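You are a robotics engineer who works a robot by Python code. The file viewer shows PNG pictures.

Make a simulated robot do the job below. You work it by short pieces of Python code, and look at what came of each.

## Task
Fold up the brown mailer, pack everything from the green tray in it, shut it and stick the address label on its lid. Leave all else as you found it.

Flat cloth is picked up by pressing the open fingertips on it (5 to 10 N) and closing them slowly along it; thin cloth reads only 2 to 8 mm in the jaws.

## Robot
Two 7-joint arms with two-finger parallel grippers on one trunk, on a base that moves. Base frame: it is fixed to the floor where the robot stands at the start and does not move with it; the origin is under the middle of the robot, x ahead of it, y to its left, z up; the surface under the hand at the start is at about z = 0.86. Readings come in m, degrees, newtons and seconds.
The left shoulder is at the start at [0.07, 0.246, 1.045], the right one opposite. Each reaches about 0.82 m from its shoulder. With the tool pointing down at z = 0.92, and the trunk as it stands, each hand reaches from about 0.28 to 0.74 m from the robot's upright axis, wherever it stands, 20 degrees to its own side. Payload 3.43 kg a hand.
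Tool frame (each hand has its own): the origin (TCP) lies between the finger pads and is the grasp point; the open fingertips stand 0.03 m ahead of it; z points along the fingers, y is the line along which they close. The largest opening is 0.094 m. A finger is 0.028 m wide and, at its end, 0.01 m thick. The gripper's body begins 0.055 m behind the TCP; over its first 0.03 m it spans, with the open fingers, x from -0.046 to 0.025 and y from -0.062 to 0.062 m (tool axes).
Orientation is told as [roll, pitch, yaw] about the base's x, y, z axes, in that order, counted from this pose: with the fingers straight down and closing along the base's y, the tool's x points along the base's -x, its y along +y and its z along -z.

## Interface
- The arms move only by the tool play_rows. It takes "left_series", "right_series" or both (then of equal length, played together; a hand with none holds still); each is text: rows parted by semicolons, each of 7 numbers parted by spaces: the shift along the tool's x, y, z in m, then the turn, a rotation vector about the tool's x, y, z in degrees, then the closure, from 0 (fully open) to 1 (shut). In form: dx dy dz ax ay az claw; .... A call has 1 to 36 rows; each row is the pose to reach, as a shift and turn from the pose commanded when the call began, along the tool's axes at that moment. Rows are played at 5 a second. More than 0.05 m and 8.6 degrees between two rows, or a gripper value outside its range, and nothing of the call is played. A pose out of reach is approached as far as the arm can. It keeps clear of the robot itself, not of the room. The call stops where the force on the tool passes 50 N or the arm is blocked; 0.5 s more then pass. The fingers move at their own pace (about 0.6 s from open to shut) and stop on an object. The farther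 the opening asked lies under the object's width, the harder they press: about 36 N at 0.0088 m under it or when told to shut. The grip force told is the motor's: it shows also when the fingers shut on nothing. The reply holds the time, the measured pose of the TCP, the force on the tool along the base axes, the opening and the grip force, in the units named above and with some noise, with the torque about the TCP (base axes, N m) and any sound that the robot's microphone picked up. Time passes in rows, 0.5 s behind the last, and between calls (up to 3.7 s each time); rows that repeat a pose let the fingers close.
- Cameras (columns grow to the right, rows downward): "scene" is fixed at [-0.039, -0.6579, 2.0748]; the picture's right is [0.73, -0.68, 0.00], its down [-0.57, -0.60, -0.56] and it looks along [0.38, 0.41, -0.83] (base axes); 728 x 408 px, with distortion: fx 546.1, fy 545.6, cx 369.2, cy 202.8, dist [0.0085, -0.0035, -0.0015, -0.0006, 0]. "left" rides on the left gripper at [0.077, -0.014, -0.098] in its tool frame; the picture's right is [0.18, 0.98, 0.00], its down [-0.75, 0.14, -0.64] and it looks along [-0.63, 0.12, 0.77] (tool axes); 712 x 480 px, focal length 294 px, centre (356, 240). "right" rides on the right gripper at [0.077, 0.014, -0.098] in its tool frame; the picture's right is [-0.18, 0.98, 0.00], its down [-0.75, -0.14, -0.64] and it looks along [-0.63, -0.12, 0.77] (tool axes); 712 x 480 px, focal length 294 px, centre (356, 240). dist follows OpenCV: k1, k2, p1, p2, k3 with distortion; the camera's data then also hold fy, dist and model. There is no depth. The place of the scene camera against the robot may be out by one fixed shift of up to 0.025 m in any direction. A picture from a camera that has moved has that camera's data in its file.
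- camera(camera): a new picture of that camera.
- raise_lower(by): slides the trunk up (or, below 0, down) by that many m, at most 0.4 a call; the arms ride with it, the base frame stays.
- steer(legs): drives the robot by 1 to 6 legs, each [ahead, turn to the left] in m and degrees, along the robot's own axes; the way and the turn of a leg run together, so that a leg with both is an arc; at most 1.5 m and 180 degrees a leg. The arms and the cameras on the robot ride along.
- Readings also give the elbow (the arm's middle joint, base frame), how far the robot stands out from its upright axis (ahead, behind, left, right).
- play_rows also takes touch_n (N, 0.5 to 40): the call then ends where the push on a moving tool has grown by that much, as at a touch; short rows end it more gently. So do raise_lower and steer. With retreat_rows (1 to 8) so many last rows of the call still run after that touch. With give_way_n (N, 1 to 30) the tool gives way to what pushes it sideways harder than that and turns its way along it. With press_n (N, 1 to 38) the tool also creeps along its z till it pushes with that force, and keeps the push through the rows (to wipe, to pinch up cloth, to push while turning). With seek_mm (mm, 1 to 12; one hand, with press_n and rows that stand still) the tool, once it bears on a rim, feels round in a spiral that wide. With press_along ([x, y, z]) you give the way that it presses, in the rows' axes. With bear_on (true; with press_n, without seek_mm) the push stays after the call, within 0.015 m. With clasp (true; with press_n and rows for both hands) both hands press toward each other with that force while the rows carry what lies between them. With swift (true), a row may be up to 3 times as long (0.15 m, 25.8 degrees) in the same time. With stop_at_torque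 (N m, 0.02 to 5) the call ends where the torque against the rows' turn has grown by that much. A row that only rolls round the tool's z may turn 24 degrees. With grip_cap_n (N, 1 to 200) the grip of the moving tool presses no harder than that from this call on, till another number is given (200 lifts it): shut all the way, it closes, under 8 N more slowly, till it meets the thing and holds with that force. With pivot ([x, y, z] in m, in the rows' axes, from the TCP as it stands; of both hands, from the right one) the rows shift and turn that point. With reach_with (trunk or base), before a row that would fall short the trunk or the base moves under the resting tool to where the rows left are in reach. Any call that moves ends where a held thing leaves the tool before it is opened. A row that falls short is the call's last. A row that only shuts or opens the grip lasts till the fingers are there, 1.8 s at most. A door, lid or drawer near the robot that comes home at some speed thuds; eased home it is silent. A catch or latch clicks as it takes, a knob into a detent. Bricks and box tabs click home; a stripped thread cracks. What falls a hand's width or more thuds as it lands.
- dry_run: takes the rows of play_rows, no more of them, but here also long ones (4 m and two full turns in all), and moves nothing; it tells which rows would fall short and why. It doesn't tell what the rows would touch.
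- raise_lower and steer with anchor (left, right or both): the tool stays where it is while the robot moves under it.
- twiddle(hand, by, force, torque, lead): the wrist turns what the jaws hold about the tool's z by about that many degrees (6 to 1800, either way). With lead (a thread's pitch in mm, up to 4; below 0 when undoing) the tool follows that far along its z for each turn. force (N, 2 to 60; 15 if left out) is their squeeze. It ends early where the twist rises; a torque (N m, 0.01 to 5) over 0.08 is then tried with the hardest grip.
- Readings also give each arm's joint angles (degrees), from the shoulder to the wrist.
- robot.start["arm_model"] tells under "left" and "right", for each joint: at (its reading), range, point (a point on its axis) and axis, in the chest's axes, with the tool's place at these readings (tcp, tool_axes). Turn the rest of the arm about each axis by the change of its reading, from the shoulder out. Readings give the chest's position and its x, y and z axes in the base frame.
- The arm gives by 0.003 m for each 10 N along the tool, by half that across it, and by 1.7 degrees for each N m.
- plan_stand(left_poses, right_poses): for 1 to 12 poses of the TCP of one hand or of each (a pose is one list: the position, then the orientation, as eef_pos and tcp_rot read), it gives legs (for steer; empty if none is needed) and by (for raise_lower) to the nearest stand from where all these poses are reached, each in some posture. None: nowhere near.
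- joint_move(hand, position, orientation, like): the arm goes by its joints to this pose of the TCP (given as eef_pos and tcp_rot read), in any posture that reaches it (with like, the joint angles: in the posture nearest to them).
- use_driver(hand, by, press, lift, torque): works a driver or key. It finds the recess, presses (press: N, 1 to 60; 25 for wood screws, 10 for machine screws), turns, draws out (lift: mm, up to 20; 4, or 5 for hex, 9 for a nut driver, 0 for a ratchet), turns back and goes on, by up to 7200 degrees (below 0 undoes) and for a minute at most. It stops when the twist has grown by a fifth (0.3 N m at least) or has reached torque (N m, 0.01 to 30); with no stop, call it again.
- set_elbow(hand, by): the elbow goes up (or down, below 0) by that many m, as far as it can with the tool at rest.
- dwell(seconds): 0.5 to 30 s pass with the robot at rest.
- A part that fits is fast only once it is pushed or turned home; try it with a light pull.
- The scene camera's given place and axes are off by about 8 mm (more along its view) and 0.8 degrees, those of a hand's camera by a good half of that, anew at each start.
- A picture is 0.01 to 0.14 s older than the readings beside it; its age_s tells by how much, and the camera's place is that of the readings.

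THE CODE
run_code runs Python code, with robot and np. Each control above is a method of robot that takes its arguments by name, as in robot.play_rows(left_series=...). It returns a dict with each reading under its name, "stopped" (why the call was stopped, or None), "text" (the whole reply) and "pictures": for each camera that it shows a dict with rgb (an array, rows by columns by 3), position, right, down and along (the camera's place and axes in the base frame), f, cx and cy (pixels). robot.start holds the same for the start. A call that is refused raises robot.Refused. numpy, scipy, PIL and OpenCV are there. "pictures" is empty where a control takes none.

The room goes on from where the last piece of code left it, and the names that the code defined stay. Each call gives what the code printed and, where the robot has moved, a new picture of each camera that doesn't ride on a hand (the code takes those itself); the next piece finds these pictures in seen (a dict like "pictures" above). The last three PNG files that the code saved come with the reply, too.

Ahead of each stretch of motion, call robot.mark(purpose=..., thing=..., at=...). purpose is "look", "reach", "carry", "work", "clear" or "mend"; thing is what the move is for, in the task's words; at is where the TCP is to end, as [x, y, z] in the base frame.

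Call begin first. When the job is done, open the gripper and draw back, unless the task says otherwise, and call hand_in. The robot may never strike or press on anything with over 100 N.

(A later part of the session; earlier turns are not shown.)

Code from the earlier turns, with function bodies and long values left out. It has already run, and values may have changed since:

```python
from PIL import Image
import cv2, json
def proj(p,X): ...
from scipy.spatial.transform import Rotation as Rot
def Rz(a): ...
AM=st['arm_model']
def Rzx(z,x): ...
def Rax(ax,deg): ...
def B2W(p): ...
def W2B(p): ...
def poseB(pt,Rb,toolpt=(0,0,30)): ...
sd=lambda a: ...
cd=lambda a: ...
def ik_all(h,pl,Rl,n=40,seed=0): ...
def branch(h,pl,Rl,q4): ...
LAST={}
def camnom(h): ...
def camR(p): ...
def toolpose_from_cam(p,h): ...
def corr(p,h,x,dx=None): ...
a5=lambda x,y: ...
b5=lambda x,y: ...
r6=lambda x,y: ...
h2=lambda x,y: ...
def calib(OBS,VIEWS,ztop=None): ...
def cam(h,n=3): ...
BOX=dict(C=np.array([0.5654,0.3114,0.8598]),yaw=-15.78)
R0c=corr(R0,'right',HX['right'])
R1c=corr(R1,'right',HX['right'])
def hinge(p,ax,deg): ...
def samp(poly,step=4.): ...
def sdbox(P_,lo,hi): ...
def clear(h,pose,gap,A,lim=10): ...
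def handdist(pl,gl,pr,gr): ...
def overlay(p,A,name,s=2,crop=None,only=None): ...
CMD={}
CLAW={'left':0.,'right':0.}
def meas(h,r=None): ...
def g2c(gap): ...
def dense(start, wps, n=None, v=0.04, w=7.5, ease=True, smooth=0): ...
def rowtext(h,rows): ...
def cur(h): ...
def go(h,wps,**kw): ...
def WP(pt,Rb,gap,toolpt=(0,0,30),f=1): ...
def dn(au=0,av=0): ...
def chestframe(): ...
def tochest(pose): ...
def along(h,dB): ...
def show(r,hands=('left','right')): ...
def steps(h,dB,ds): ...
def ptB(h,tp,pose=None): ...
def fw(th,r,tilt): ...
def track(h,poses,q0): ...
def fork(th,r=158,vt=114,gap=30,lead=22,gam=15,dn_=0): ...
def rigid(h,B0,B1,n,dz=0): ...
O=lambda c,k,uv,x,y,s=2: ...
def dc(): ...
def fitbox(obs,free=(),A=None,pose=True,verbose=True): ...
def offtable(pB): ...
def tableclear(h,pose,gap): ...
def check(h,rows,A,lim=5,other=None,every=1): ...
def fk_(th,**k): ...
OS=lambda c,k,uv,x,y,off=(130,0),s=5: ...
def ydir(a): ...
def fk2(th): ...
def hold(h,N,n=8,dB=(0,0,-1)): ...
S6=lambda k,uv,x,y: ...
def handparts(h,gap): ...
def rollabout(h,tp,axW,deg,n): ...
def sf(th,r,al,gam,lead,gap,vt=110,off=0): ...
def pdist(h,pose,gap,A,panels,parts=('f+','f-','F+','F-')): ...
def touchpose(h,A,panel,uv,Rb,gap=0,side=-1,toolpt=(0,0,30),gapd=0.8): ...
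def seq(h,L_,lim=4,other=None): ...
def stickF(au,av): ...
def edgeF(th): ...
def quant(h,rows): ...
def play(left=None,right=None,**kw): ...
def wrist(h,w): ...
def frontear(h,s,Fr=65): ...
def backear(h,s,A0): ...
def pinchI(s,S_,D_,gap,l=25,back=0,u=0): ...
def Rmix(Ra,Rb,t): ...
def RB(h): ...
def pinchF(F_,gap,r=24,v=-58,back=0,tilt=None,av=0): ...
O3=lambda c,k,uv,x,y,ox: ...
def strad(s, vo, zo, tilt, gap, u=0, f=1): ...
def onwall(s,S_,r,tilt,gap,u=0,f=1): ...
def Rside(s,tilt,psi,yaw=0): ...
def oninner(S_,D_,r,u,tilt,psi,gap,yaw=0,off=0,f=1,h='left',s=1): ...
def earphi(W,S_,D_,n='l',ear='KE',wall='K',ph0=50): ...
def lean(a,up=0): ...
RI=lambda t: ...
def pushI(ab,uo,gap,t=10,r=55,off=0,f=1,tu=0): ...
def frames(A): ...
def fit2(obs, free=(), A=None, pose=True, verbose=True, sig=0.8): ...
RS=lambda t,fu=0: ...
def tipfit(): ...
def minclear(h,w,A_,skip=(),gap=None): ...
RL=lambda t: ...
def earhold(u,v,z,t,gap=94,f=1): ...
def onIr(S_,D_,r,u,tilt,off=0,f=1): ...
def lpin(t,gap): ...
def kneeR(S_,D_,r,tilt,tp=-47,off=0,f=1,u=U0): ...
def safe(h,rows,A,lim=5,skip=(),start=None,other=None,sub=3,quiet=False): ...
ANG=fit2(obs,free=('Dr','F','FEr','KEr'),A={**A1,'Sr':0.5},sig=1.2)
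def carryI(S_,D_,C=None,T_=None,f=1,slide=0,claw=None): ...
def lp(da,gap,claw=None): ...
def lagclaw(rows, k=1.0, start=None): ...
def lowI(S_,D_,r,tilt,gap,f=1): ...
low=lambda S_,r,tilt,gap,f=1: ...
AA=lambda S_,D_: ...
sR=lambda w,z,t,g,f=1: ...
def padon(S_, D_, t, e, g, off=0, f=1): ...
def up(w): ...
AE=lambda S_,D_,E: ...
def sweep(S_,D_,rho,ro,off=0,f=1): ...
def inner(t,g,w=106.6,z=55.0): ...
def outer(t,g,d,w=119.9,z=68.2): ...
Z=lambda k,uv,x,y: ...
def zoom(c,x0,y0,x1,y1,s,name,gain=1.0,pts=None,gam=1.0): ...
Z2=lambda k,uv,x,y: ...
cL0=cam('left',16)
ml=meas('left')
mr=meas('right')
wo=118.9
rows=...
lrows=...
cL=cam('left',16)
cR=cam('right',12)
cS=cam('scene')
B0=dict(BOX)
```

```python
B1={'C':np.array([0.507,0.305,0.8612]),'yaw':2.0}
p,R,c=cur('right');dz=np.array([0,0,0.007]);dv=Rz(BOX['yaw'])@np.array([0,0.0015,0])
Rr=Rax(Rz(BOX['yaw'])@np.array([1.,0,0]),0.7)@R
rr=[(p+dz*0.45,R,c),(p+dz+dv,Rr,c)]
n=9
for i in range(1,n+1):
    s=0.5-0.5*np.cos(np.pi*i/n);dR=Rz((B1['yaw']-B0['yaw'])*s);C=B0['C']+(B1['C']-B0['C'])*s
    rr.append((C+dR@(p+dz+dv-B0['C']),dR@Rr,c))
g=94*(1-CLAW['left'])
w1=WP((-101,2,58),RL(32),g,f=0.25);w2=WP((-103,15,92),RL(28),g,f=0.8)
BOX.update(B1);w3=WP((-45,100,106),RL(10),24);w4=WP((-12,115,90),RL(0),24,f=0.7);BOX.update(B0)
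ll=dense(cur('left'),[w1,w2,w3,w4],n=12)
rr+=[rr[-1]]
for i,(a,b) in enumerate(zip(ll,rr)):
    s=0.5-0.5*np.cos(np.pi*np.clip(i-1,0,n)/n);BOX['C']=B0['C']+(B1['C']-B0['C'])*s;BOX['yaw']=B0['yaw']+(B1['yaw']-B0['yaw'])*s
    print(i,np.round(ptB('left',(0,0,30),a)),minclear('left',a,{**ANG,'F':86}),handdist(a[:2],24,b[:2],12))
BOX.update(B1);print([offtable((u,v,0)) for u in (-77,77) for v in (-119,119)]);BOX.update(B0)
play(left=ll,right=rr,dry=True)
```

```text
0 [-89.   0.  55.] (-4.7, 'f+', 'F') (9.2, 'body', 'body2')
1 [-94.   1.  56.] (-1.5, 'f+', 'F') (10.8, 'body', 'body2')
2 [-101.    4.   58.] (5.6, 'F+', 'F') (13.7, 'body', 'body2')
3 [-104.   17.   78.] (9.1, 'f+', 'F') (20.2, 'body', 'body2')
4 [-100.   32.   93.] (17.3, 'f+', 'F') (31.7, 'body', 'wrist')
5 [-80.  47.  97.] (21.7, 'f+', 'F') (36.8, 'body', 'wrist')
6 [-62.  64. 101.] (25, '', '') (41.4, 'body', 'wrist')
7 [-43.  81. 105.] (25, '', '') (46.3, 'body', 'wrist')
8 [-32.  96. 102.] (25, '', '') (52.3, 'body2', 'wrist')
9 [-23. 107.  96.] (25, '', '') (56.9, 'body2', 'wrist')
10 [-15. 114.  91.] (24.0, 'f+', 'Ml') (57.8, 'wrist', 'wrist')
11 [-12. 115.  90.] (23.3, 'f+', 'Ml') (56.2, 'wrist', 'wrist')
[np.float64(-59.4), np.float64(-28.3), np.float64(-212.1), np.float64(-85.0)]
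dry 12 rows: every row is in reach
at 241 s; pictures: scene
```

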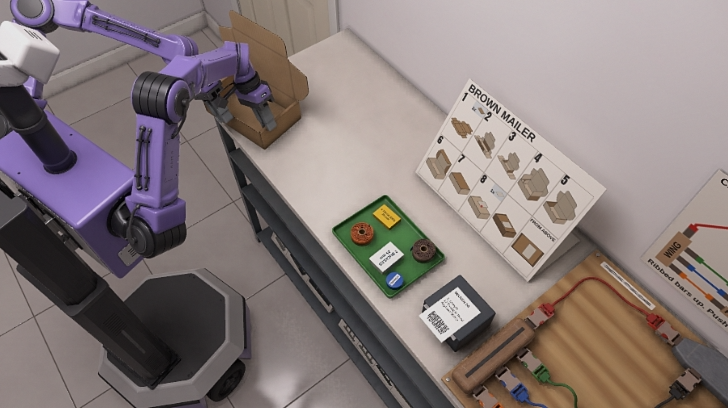

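```python
robot.mark(purpose='carry',thing='mailer',at=np.round(rr[-1][0],3).tolist())
r=play(left=ll,right=rr)
BOX.update(B1)
ANG.update({'F':86})
cL=cam('left',12);cR=cam('right',12)
overlay(cL,ANG,'l.png',2);overlay(cR,ANG,'r.png',2)
```

```text
t 244.3 stopped: None
  >> stops so far: 1, the hardest at 82 N
  left tipB [18.  39.2 91. ] [0.1 0.  1.8] F_B [ 0.7 -0.4 -0.5] T [-0.06, 0.02, 0.01] gap 0.0244 0.1 q [128, -2, 48, 61, -7, -96, 63]
  right tipB [ -37.9 -184.9   60. ] [-19.5  -0.2   2.4] F_B [-0.1  2.1  5.9] T [0.42, 0.16, 0.03] gap 0.0117 36.2 q [152, -5, 12, 95, 0, -77, 53]
  err left [ 0.3 -1.   1.4] [ 0.1  -0.06 -0.17]
  err right [-0.4  1.6  3.1] [ 1.23 -0.08  0.36]
at 244 s; pictures: scene, l.png, r.png
```

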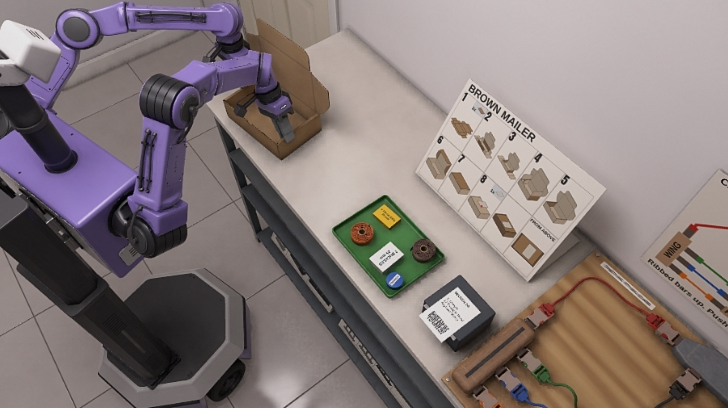

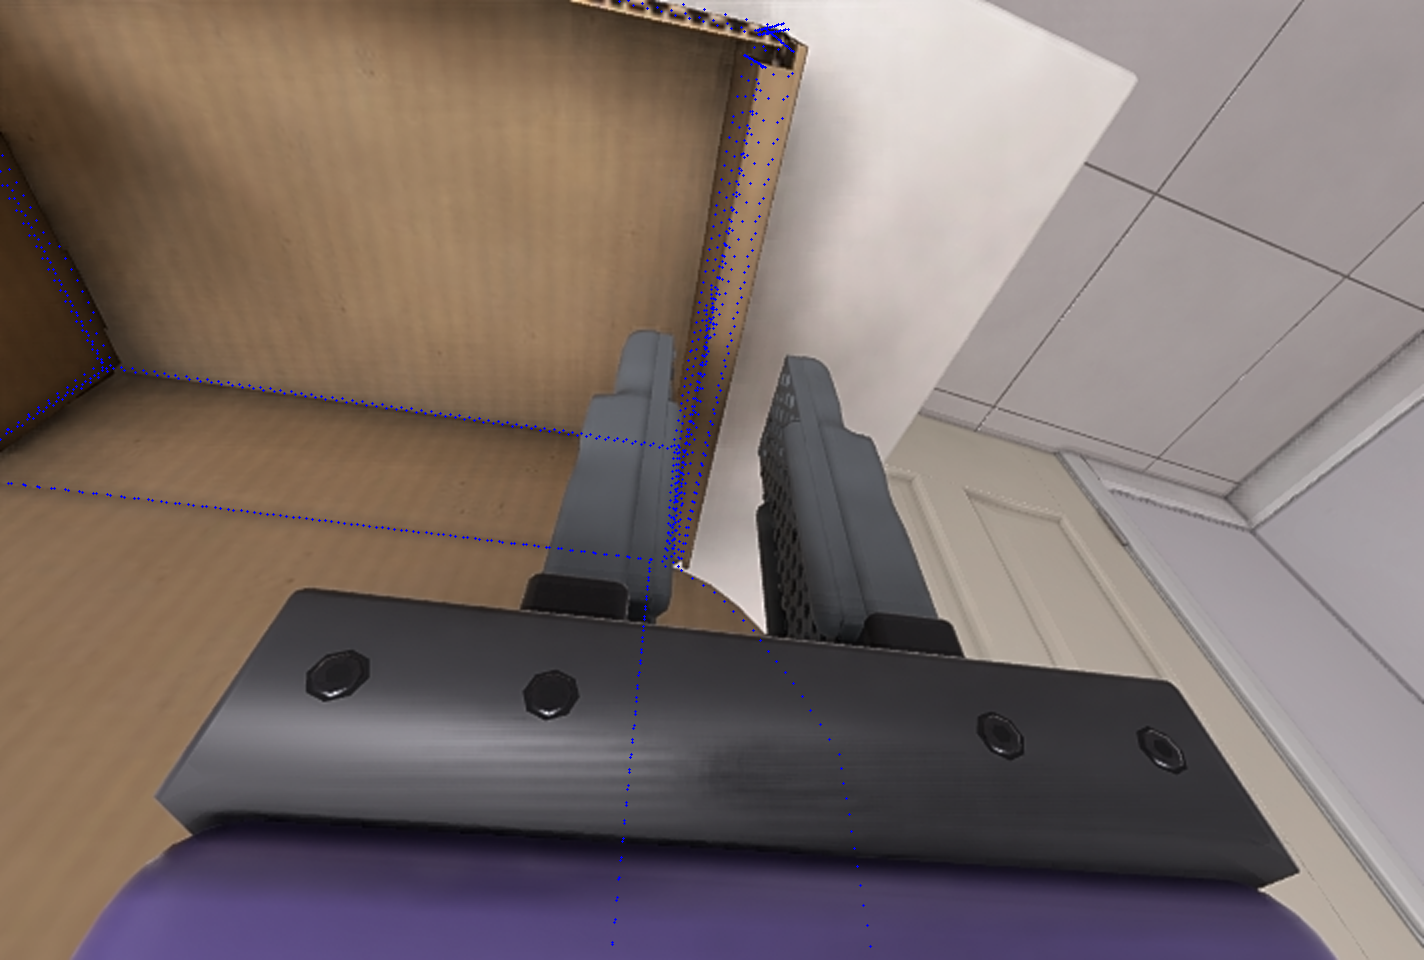

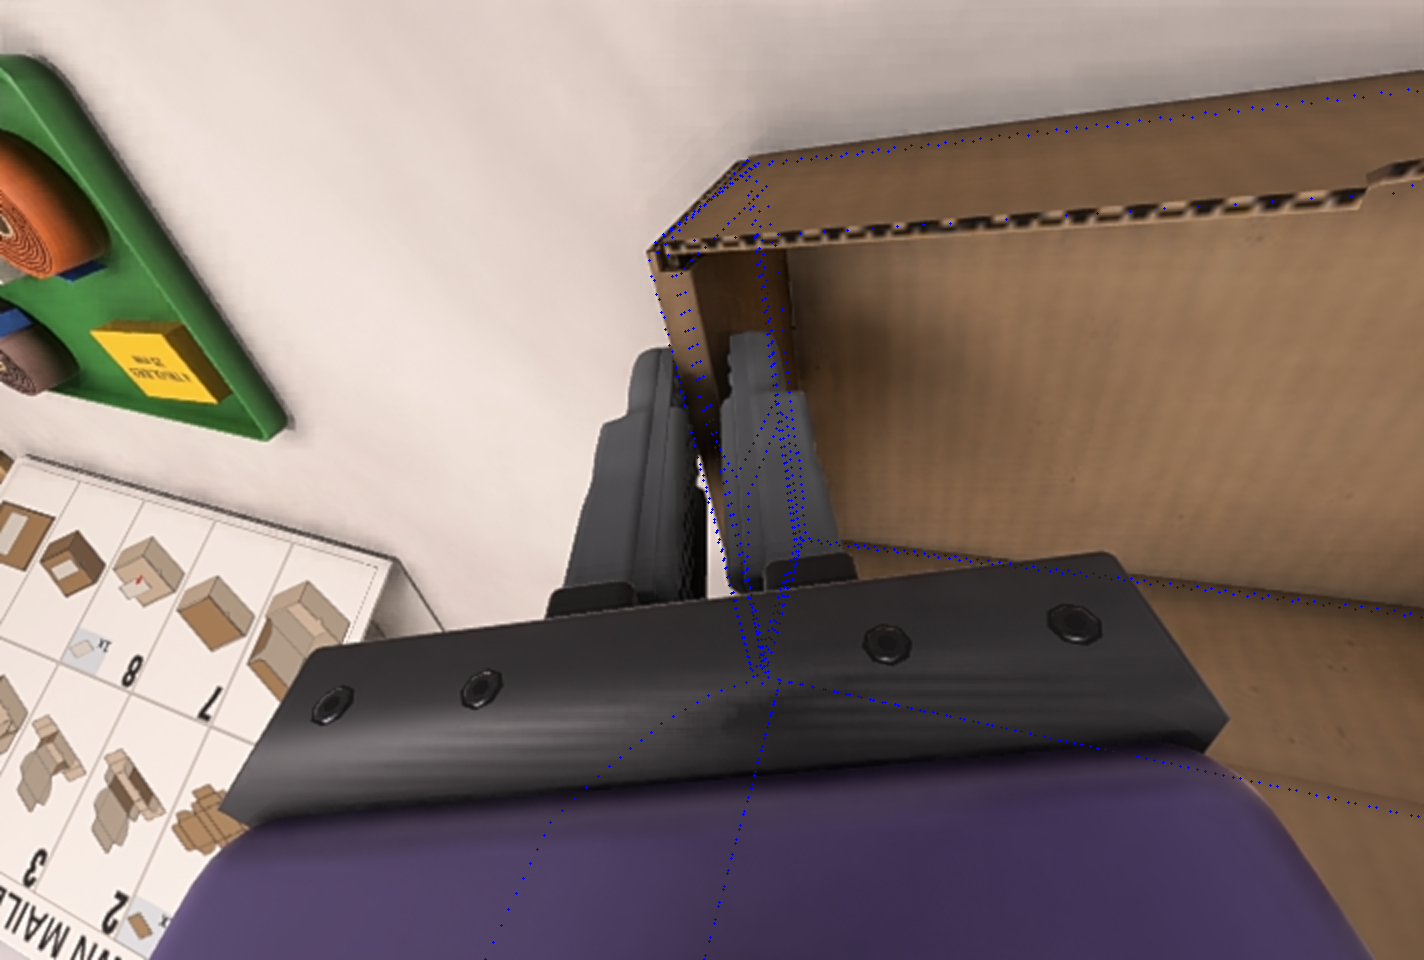

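```python
cRtray=cR
zoom(cL,320,0,420,160,8,'z.png',1.5,gam=0.9)
obs=[O(cR,'Sr',(-77.5,-187.8,-1.6),648,250),O(cR,'B',(-76.7,-116,-1.6),753,155),O(cR,'F',(-145.3,-9,0),1364,207),O(cR,'F',(-145.3,-116,0),664,254),O(cR,'B',((76.7,-110),(76.7,110)),1420,612),O(cR,'B',((76.7,-110),(76.7,110)),850,542),
     O(cL,'Sl',(-77.5,187.8,-1.6),808,46),O(cL,'Ml',(-74,194.3,-1.6),759,64),O(cL,'B',(76.7,-109.5),121,367),O(cL,'B',((76.7,-110),(76.7,110)),580,432),O(cL,'F',((-145.3,20,0),(-145.3,116,0)),572,2),O(cL,'Il',((-70,261.4,-1.6),(70,261.4,-1.6)),734,45),O(cL,'Il',((-70,261.4,-1.6),(70,261.4,-1.6)),676,330),O(cL,'Sl',(77.5,187.8,-1.6),690,566)]
A=fit2(obs,free=('Sl','Dl','F'),A={**ANG,'F':89})
ANG.update({k:A[k] for k in ('Sl','Dl','F')})
overlay(cL,A,'l.png',2,only=['B','F','Sl','Il','L','Wl'])
print(ptB('left',(0,0,30)),ptB('right',(0,0,30)))
```

```text
d [-0.9 -1.3 -0. ] box {'C': array([0.5061, 0.3037, 0.8612]), 'yaw': 1.9656056228132486} {'Sl': 87.8, 'Dl': 179.3, 'F': 89.6} res [1.6 1.6 2.6 0.7 1.6 1.1 1.6 4.3 0.5 1.  0.6 0.7 4.  2.5]
[-10.9303 115.9469  90.4326] [ -37.9426 -116.8263   56.1029]
at 244 s; pictures: z.png, l.png
```

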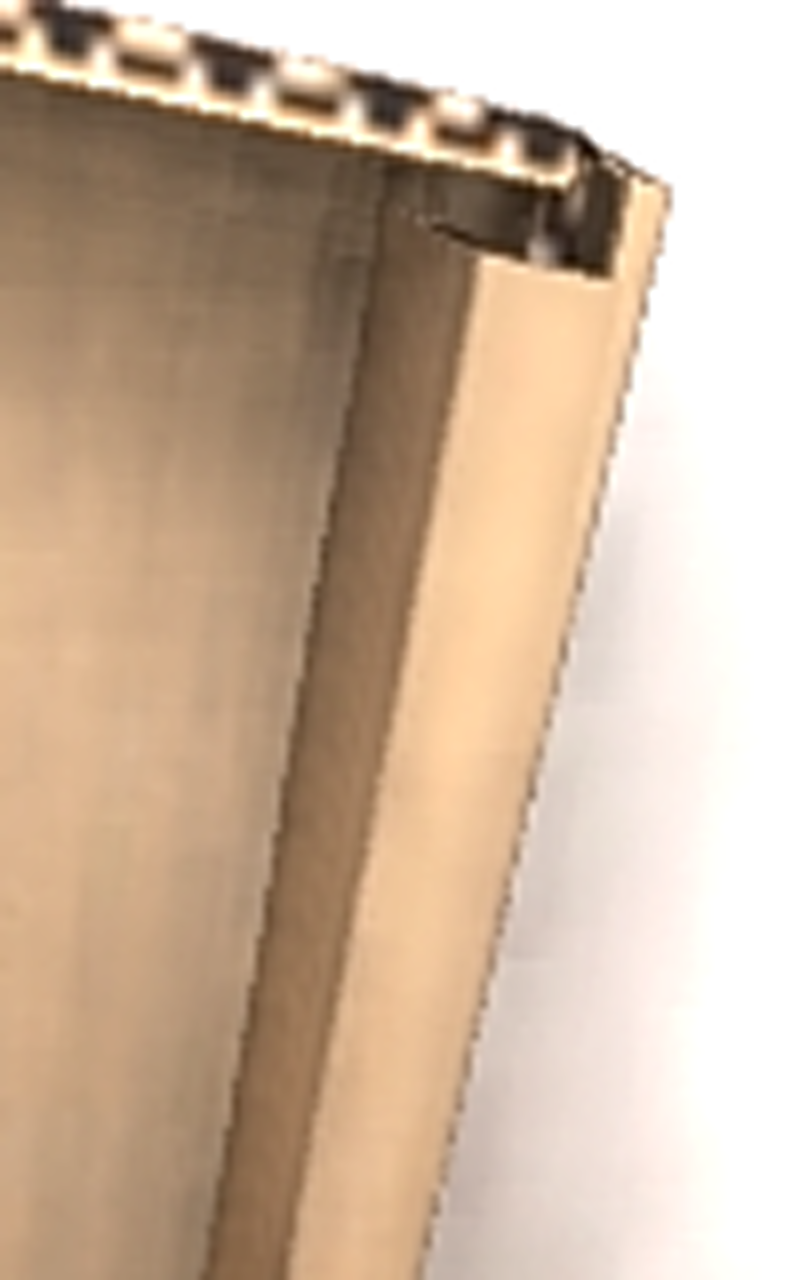

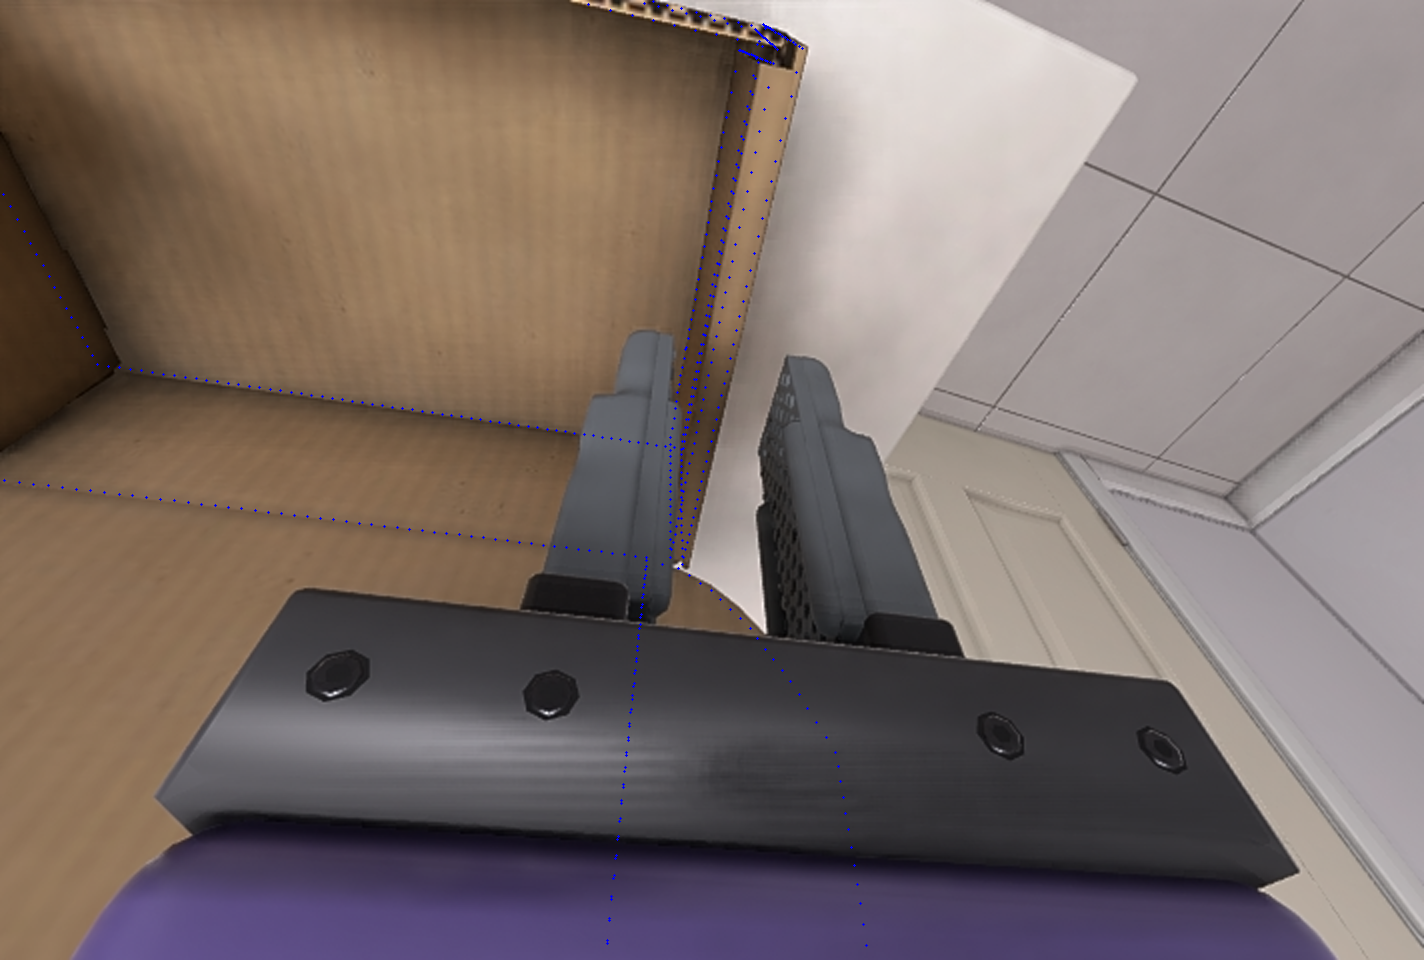

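```python
uL=-10
def outerL(t,g,d,w=121.8,z=68.2): p,R,c,f=WP((uL,w,z),RL(t),g,(0,g/2,30-d));return (p,R,1.0)
p,R,c=cur('right')
rr=[(p+np.array([0,0,0.001]),R,g2c(24)),(p+np.array([0,0,0.003]),R,g2c(24))]
rr+=dense(rr[-1],[WP((-38,-114,78),RS(-14),24),WP((-40,-120,100),RS(0),24)],n=6)
wl=WP((uL,117.7,56),RL(-1),24)
ll=dense(cur('left'),[wl],n=5);ll=[(p,R,CLAW['left']) for p,R,c in ll]+[(wl[0],wl[1],1.0)]*3
safe('right',rr[2:],ANG,4,start=rr[1],other=ll[4]);safe('left',ll[:5],ANG,4)
robot.mark(purpose='reach',thing='mailer left ridge',at=np.round(ll[-1][0],3).tolist())
r=play(left=ll,right=rr,grip_cap_n=200)
cL=cam('left',12);cR=cam('right',12)
overlay(cL,ANG,'l.png',2,only=['B','F','Sl']);overlay(cR,ANG,'r.png',2,only=['B','F','Sr'])
```

```text
6 rows []
5 rows []
t 247.5 stopped: None
  >> stops so far: 1, the hardest at 82 N
  left tipB [-10.1 116.6  59.3] [ 0.6 -0.1  2. ] F_B [ 0.8 -0.   4.4] T [-0.09, 0.13, 0.03] gap 0.0085 35.9 q [126, -2, 46, 63, -10, -90, 62]
  right tipB [ -40.9 -120.5  100. ] [0.3 0.1 2. ] F_B [0.5 0.4 1.2] T [0.01, -0.01, 0.01] gap 0.0236 0.0 q [159, 11, 12, 98, 5, -75, 44]
  err left [ 0.  -0.7  3.2] [-0.35 -0.08  0.03]
  err right [-0.7 -0.4 -0.7] [0.24 0.06 0.02]
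at 248 s; pictures: scene, l.png, r.png
```

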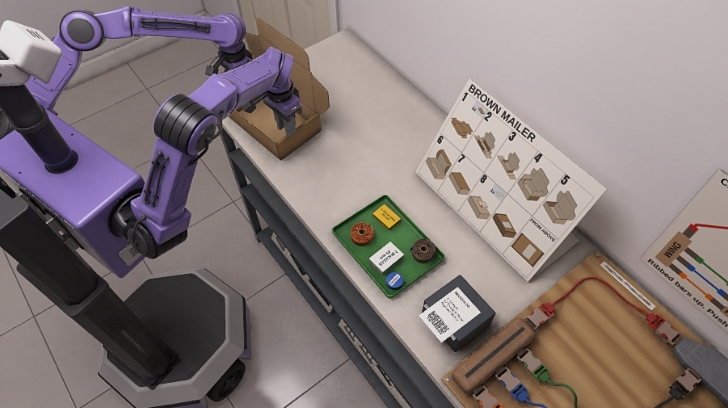

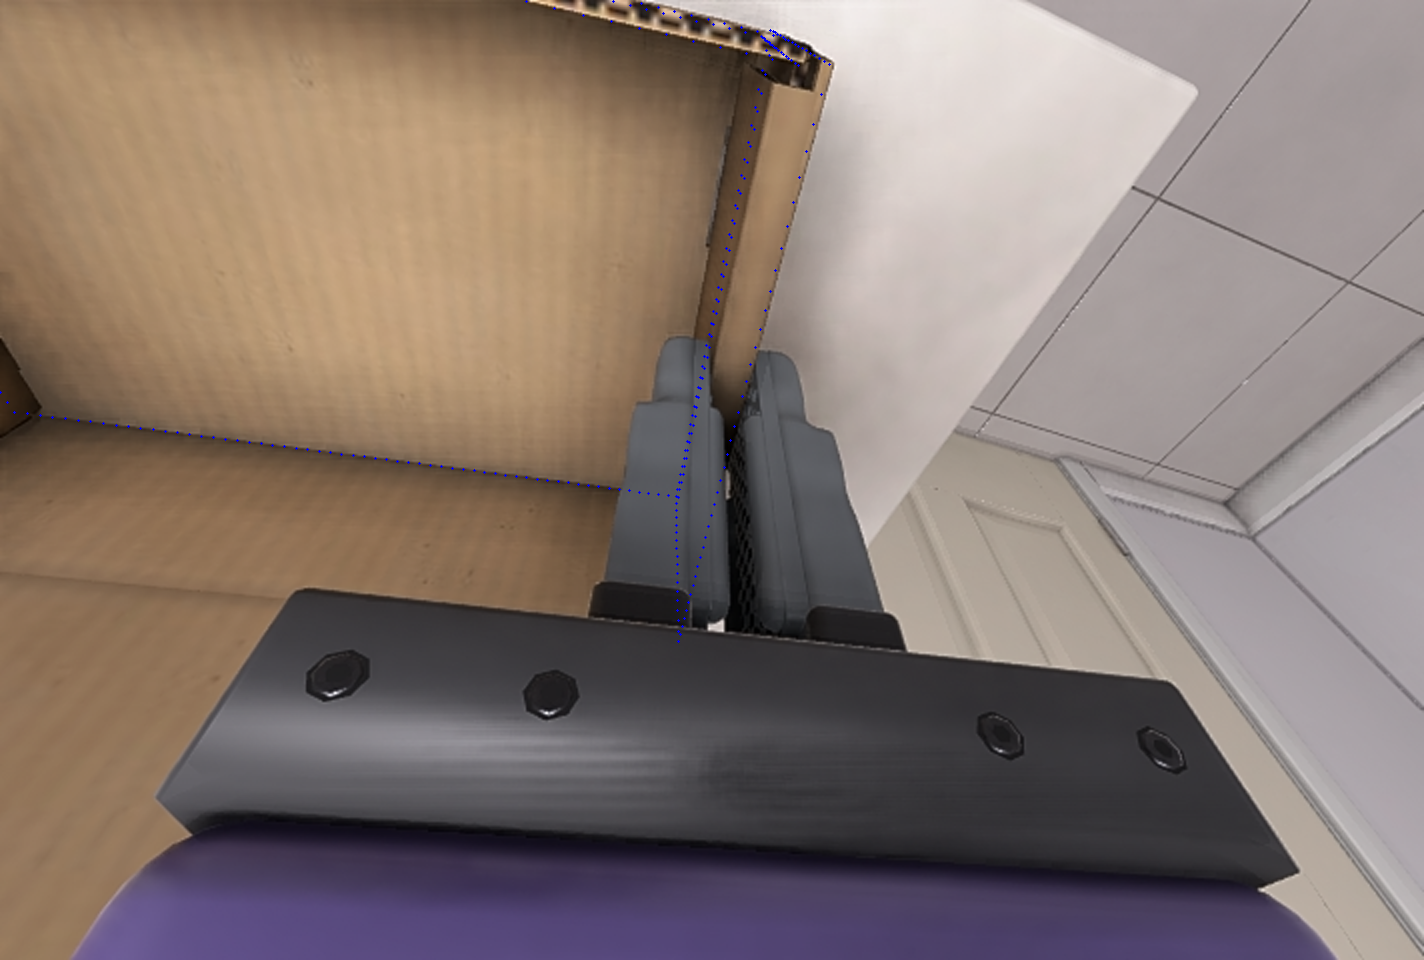

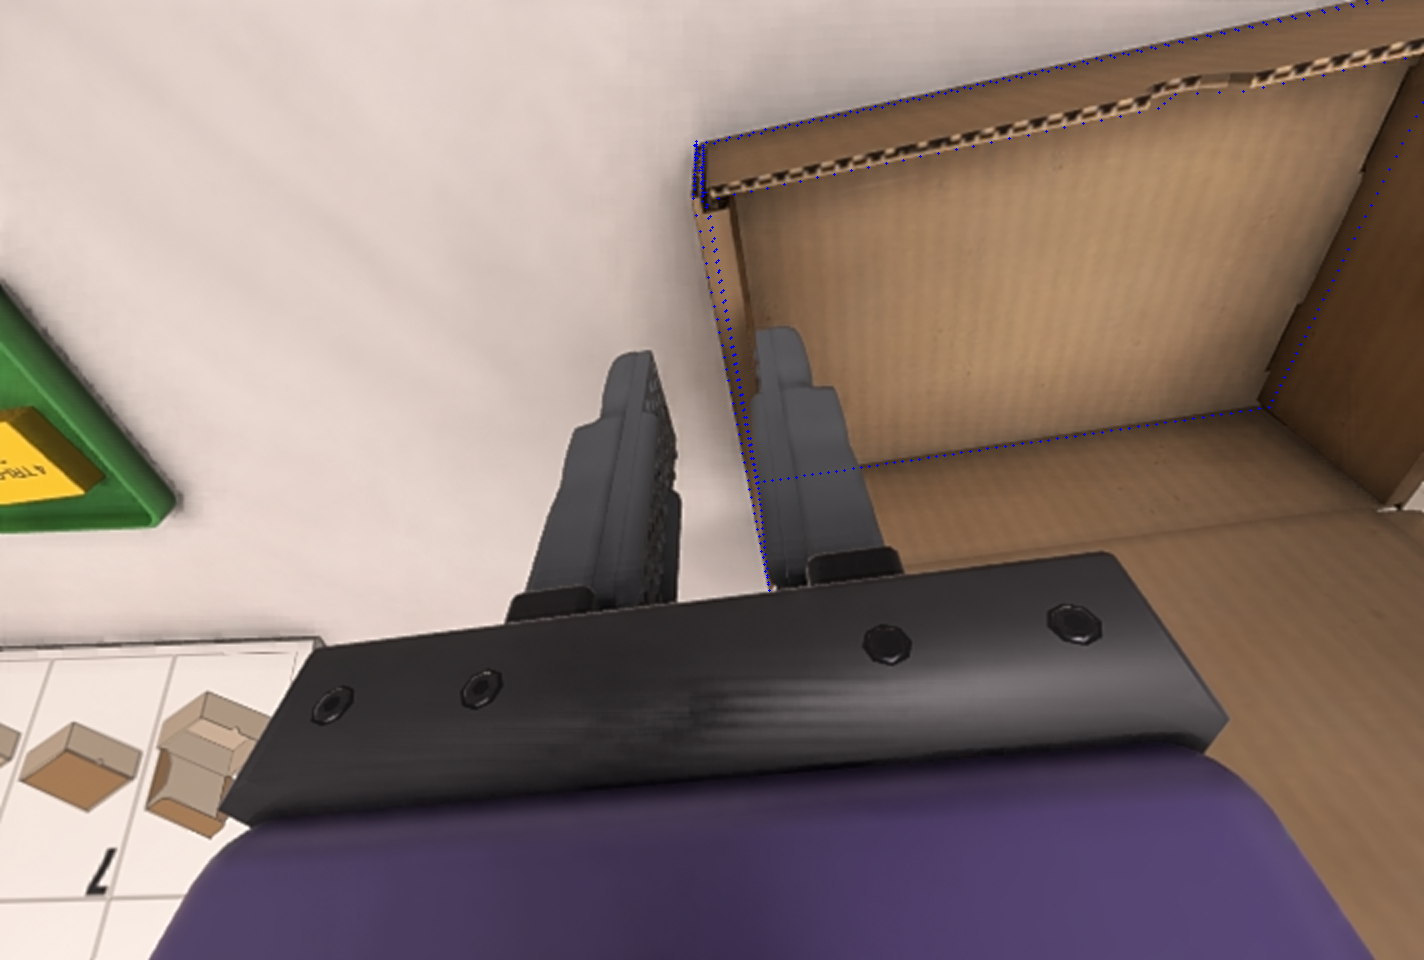

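```python
wo=120.6
rows=[outerL(-3,8.8,15,wo),outerL(-6,9.2,17,wo),outerL(-9,9.8,18.5,wo),outerL(-12,10.4,19,wo),outerL(-15,11,19,wo),outerL(-17.5,11.5,19,wo),outerL(-17.5,11.5,19,wo)]
for w in rows: print(np.round(ptB('left',(0,0,30),w),1),handdist(w[:2],12,cur('right')[:2],24))
print(np.round(ptB('left',(0,0,30)),1),AM['left']['range'],track('left',rows[::2],LAST['left_joint angles']))
d=robot.dry_run(left_series=rowtext('left',rows))['text'];print(d)
if 'every row' in d:
    robot.mark(purpose='work',thing='mailer left tabs',at=np.round(rows[-1][0],3).tolist())
    r=play(left=rows)
    cL=cam('left',12);cR=cam('right',12)
    overlay(cL,ANG,'l.png',2,only=['B','F','Sl']);zoom(cR,610,10,712,230,5,'z.png',1.5,gam=0.9)
```

```text
[-10. 117.  53.] (108.5, 'body', 'body')
[-10.  117.8  50.8] (104.6, 'body', 'body')
[-10.  118.7  49.2] (98.1, 'body2', 'body')
[-10.  119.5  48.5] (91.7, 'body2', 'body')
[-10.  120.2  48.4] (84.1, 'wrist', 'body2')
[-10.  120.8  48.4] (74.0, 'wrist', 'body2')
[-10.  120.8  48.4] (74.0, 'wrist', 'body2')
[-10.  117.7  56. ] [[-66.0, 170.0], [-23.0, 147.0], [-147.0, 147.0], [2.0, 144.0], [-164.0, 164.0], [-164.0, 164.0], [-172.0, 172.0]] [([126, -4, 45, 62, -10, -91, 62], np.float64(0.0)), ([125, -8, 44, 59, -10, -95, 65], np.float64(0.0)), ([124, -12, 42, 56, -10, -100, 68], np.float64(0.0)), ([124, -13, 42, 55, -10, -102, 70], np.float64(0.0))]
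every row is in reach
t 249.2 stopped: None
  >> stops so far: 1, the hardest at 82 N
  left tipB [-12.2 117.8  57.7] [16.2 -0.3  2.1] F_B [ 2.5 -1.6 16.9] T [-0.68, -0.06, -0.07] gap 0.0112 36.1 q [125, -14, 41, 55, -8, -102, 68]
  right tipB [ -41.6 -120.1  101.1] [0.3 0.  2. ] F_B [ 0.1 -0.9  0.2] T [0.01, 0.0, -0.03] gap 0.0236 0.0 q [159, 11, 12, 98, 5, -75, 44]
  err left [-1.6 -2.   9.5] [-1.3  -0.42  0.13]
at 249 s; pictures: scene, l.png, z.png
```

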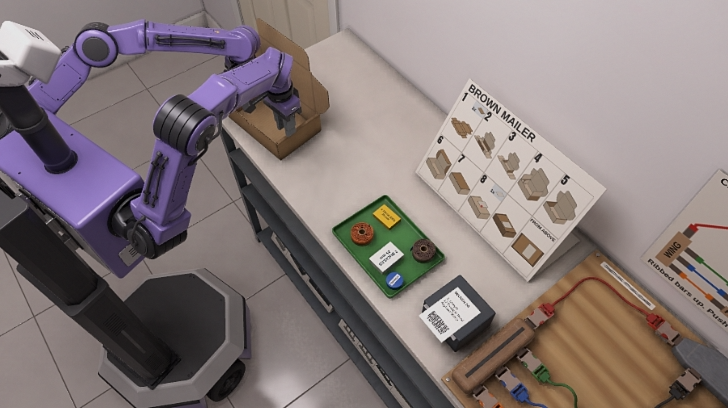

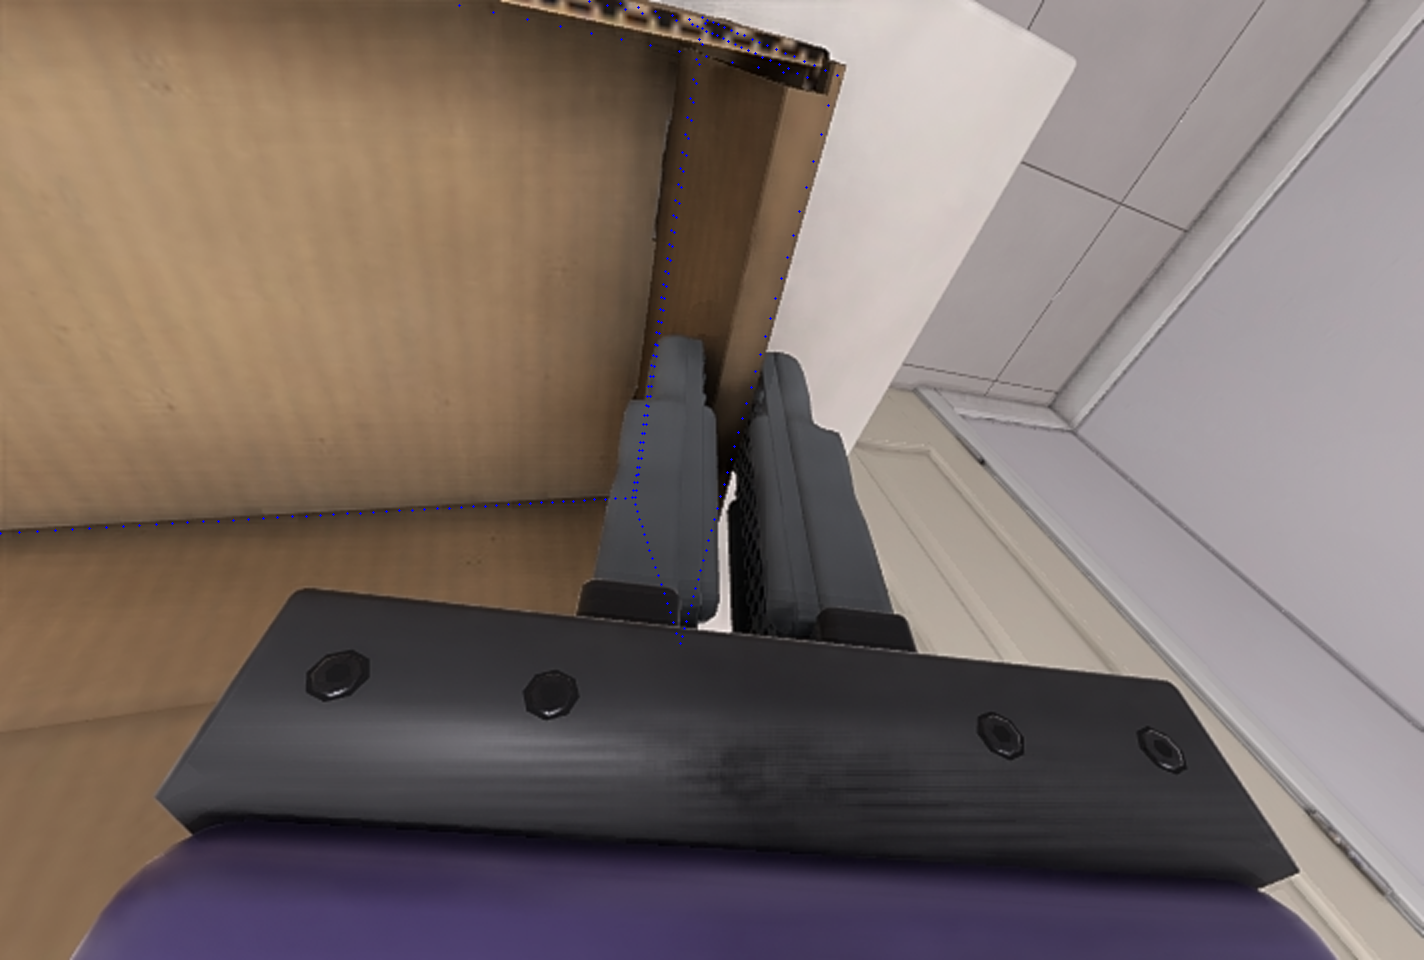

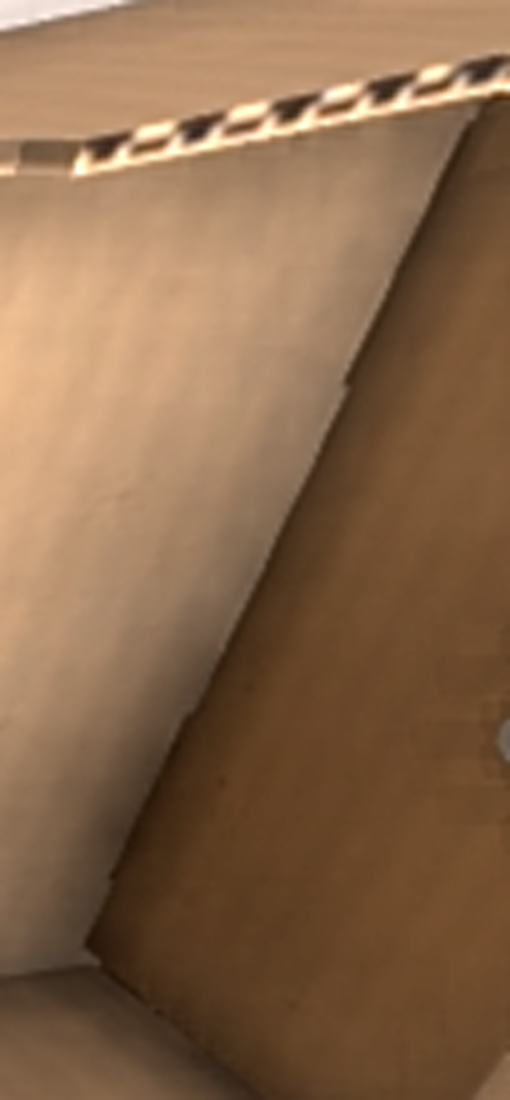

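```python
cL=cam('left',20);cR=cam('right',20)
zoom(cR,335,60,405,190,9,'z.png',1.4,gam=0.9)
zoom(cL,305,10,435,170,7,'z2.png',1.6,gam=0.9)
a=zoom(cR,660,20,712,105,12,None,1.8,gam=0.85);b=zoom(cR,618,135,670,220,12,None,1.8,gam=0.85)
Image.fromarray(np.hstack([a,b])).save('z3.png')
for nm,p in (('slot in',(40,109.5,0)),('+1 out',(40,110.5,0)),('+1 up',(40,109.5,1)),('f slot in',(-40,109.5,0)),('+1 out',(-40,110.5,0)),('+1 up',(-40,109.5,1))): print(nm,np.round(proj(cR,B2W(p)),2),np.round(proj(cL,B2W(p)),2))
```

```text
slot in [636.99 170.97] [310.37 212.12]
+1 out [638.27 170.77] [311.76 212.1 ]
+1 up [637.86 171.52] [310.61 212.96]
f slot in [686.91  65.28] [323.99  92.48]
+1 out [688.54  64.97] [325.8   92.71]
+1 up [688.2   65.56] [324.37  93.07]
at 249 s; pictures: z.png, z2.png, z3.png
```

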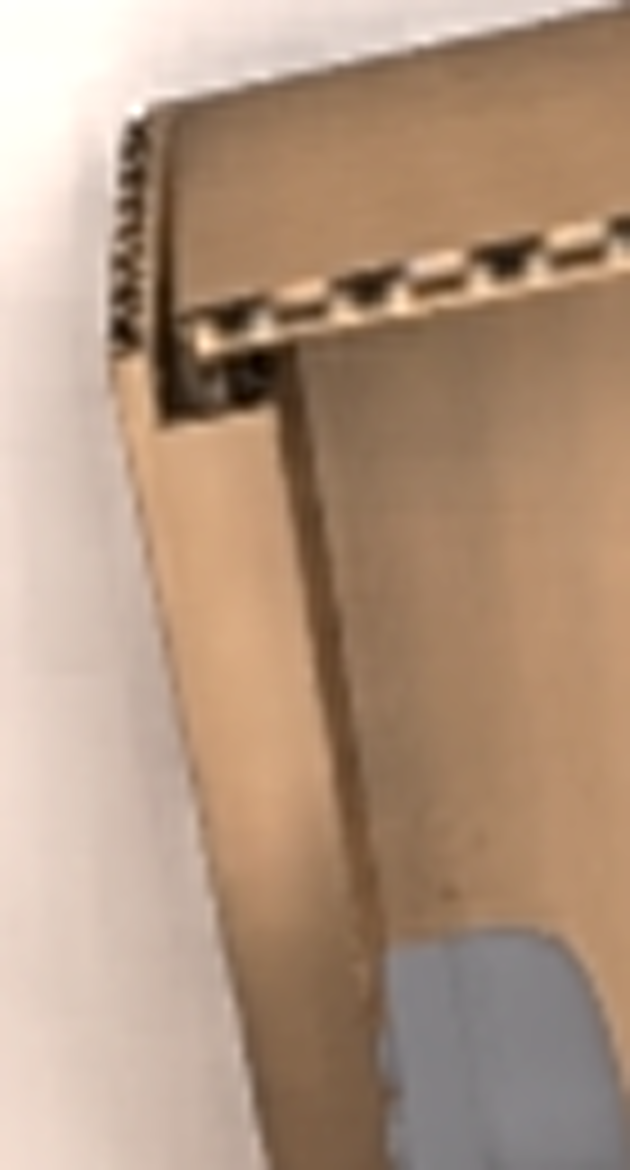

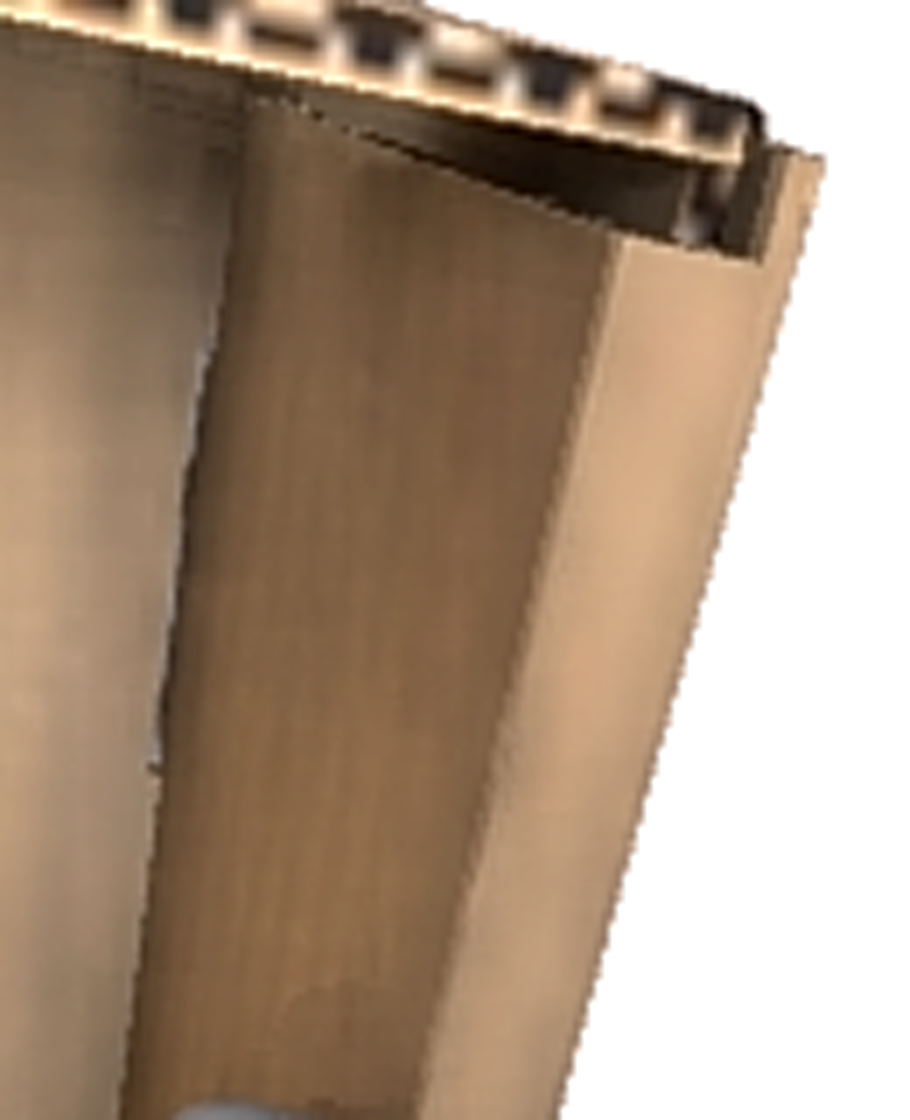

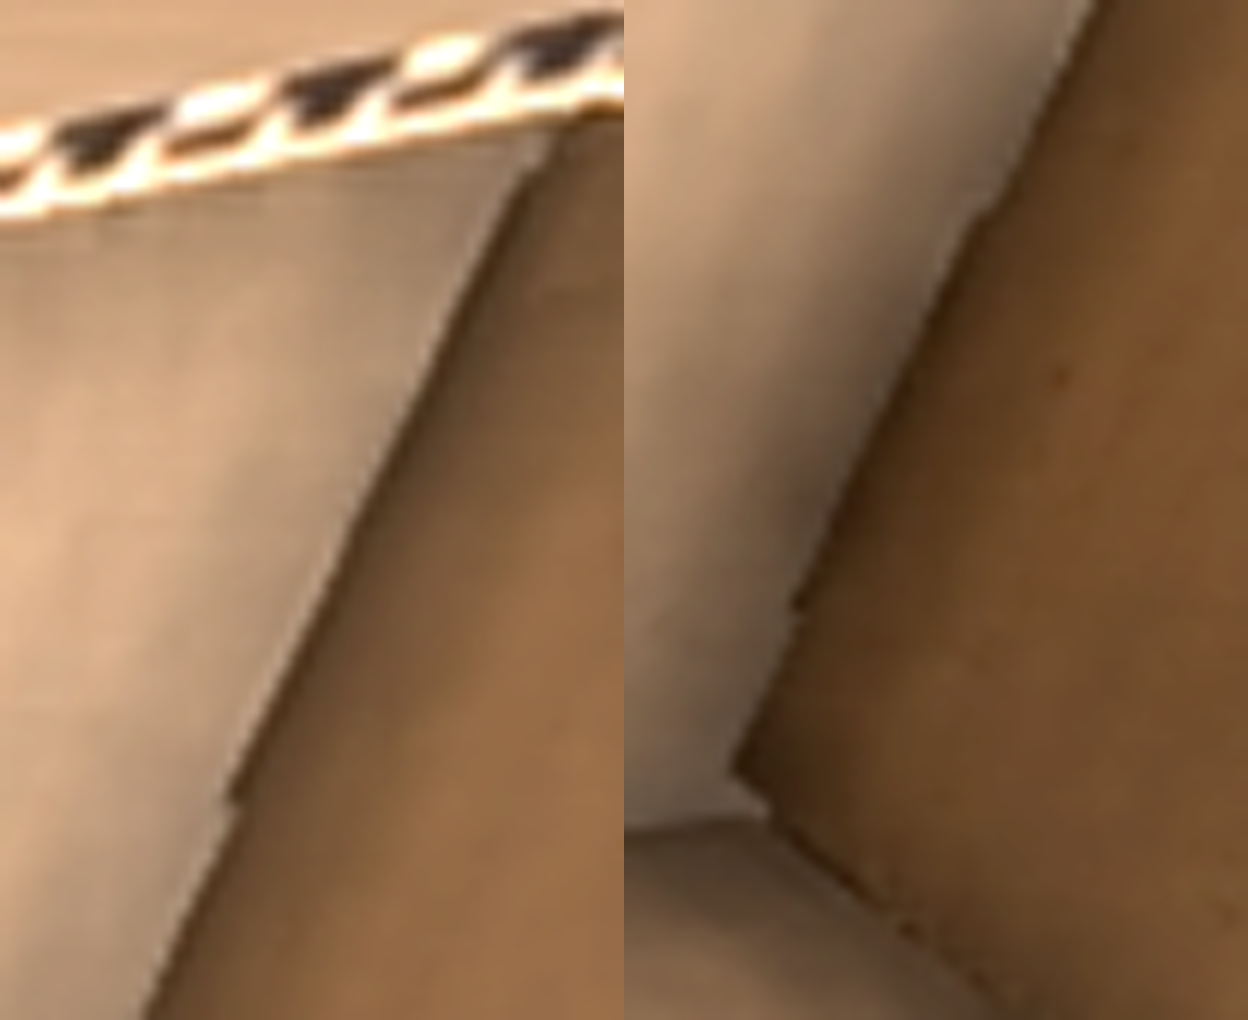

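```python
cS=cam('scene',10)
zoom(cS,325,185,505,360,6,'s.png')
for n_,c in (('R0c',R0c),('R1c',R1c)):
    print(n_,np.round(c['position'],3),np.round(c['along'],2))
    Image.fromarray(cv2.resize(c['rgb'],None,fx=2,fy=2,interpolation=cv2.INTER_CUBIC)).save(n_+'.png')
```

```text
R0c [ 0.347 -0.231  1.14 ] [ 0.64 -0.12 -0.76]
R1c [0.405 0.086 1.141] [ 0.63 -0.13 -0.76]
at 249 s; pictures: s.png, R0c.png, R1c.png
```

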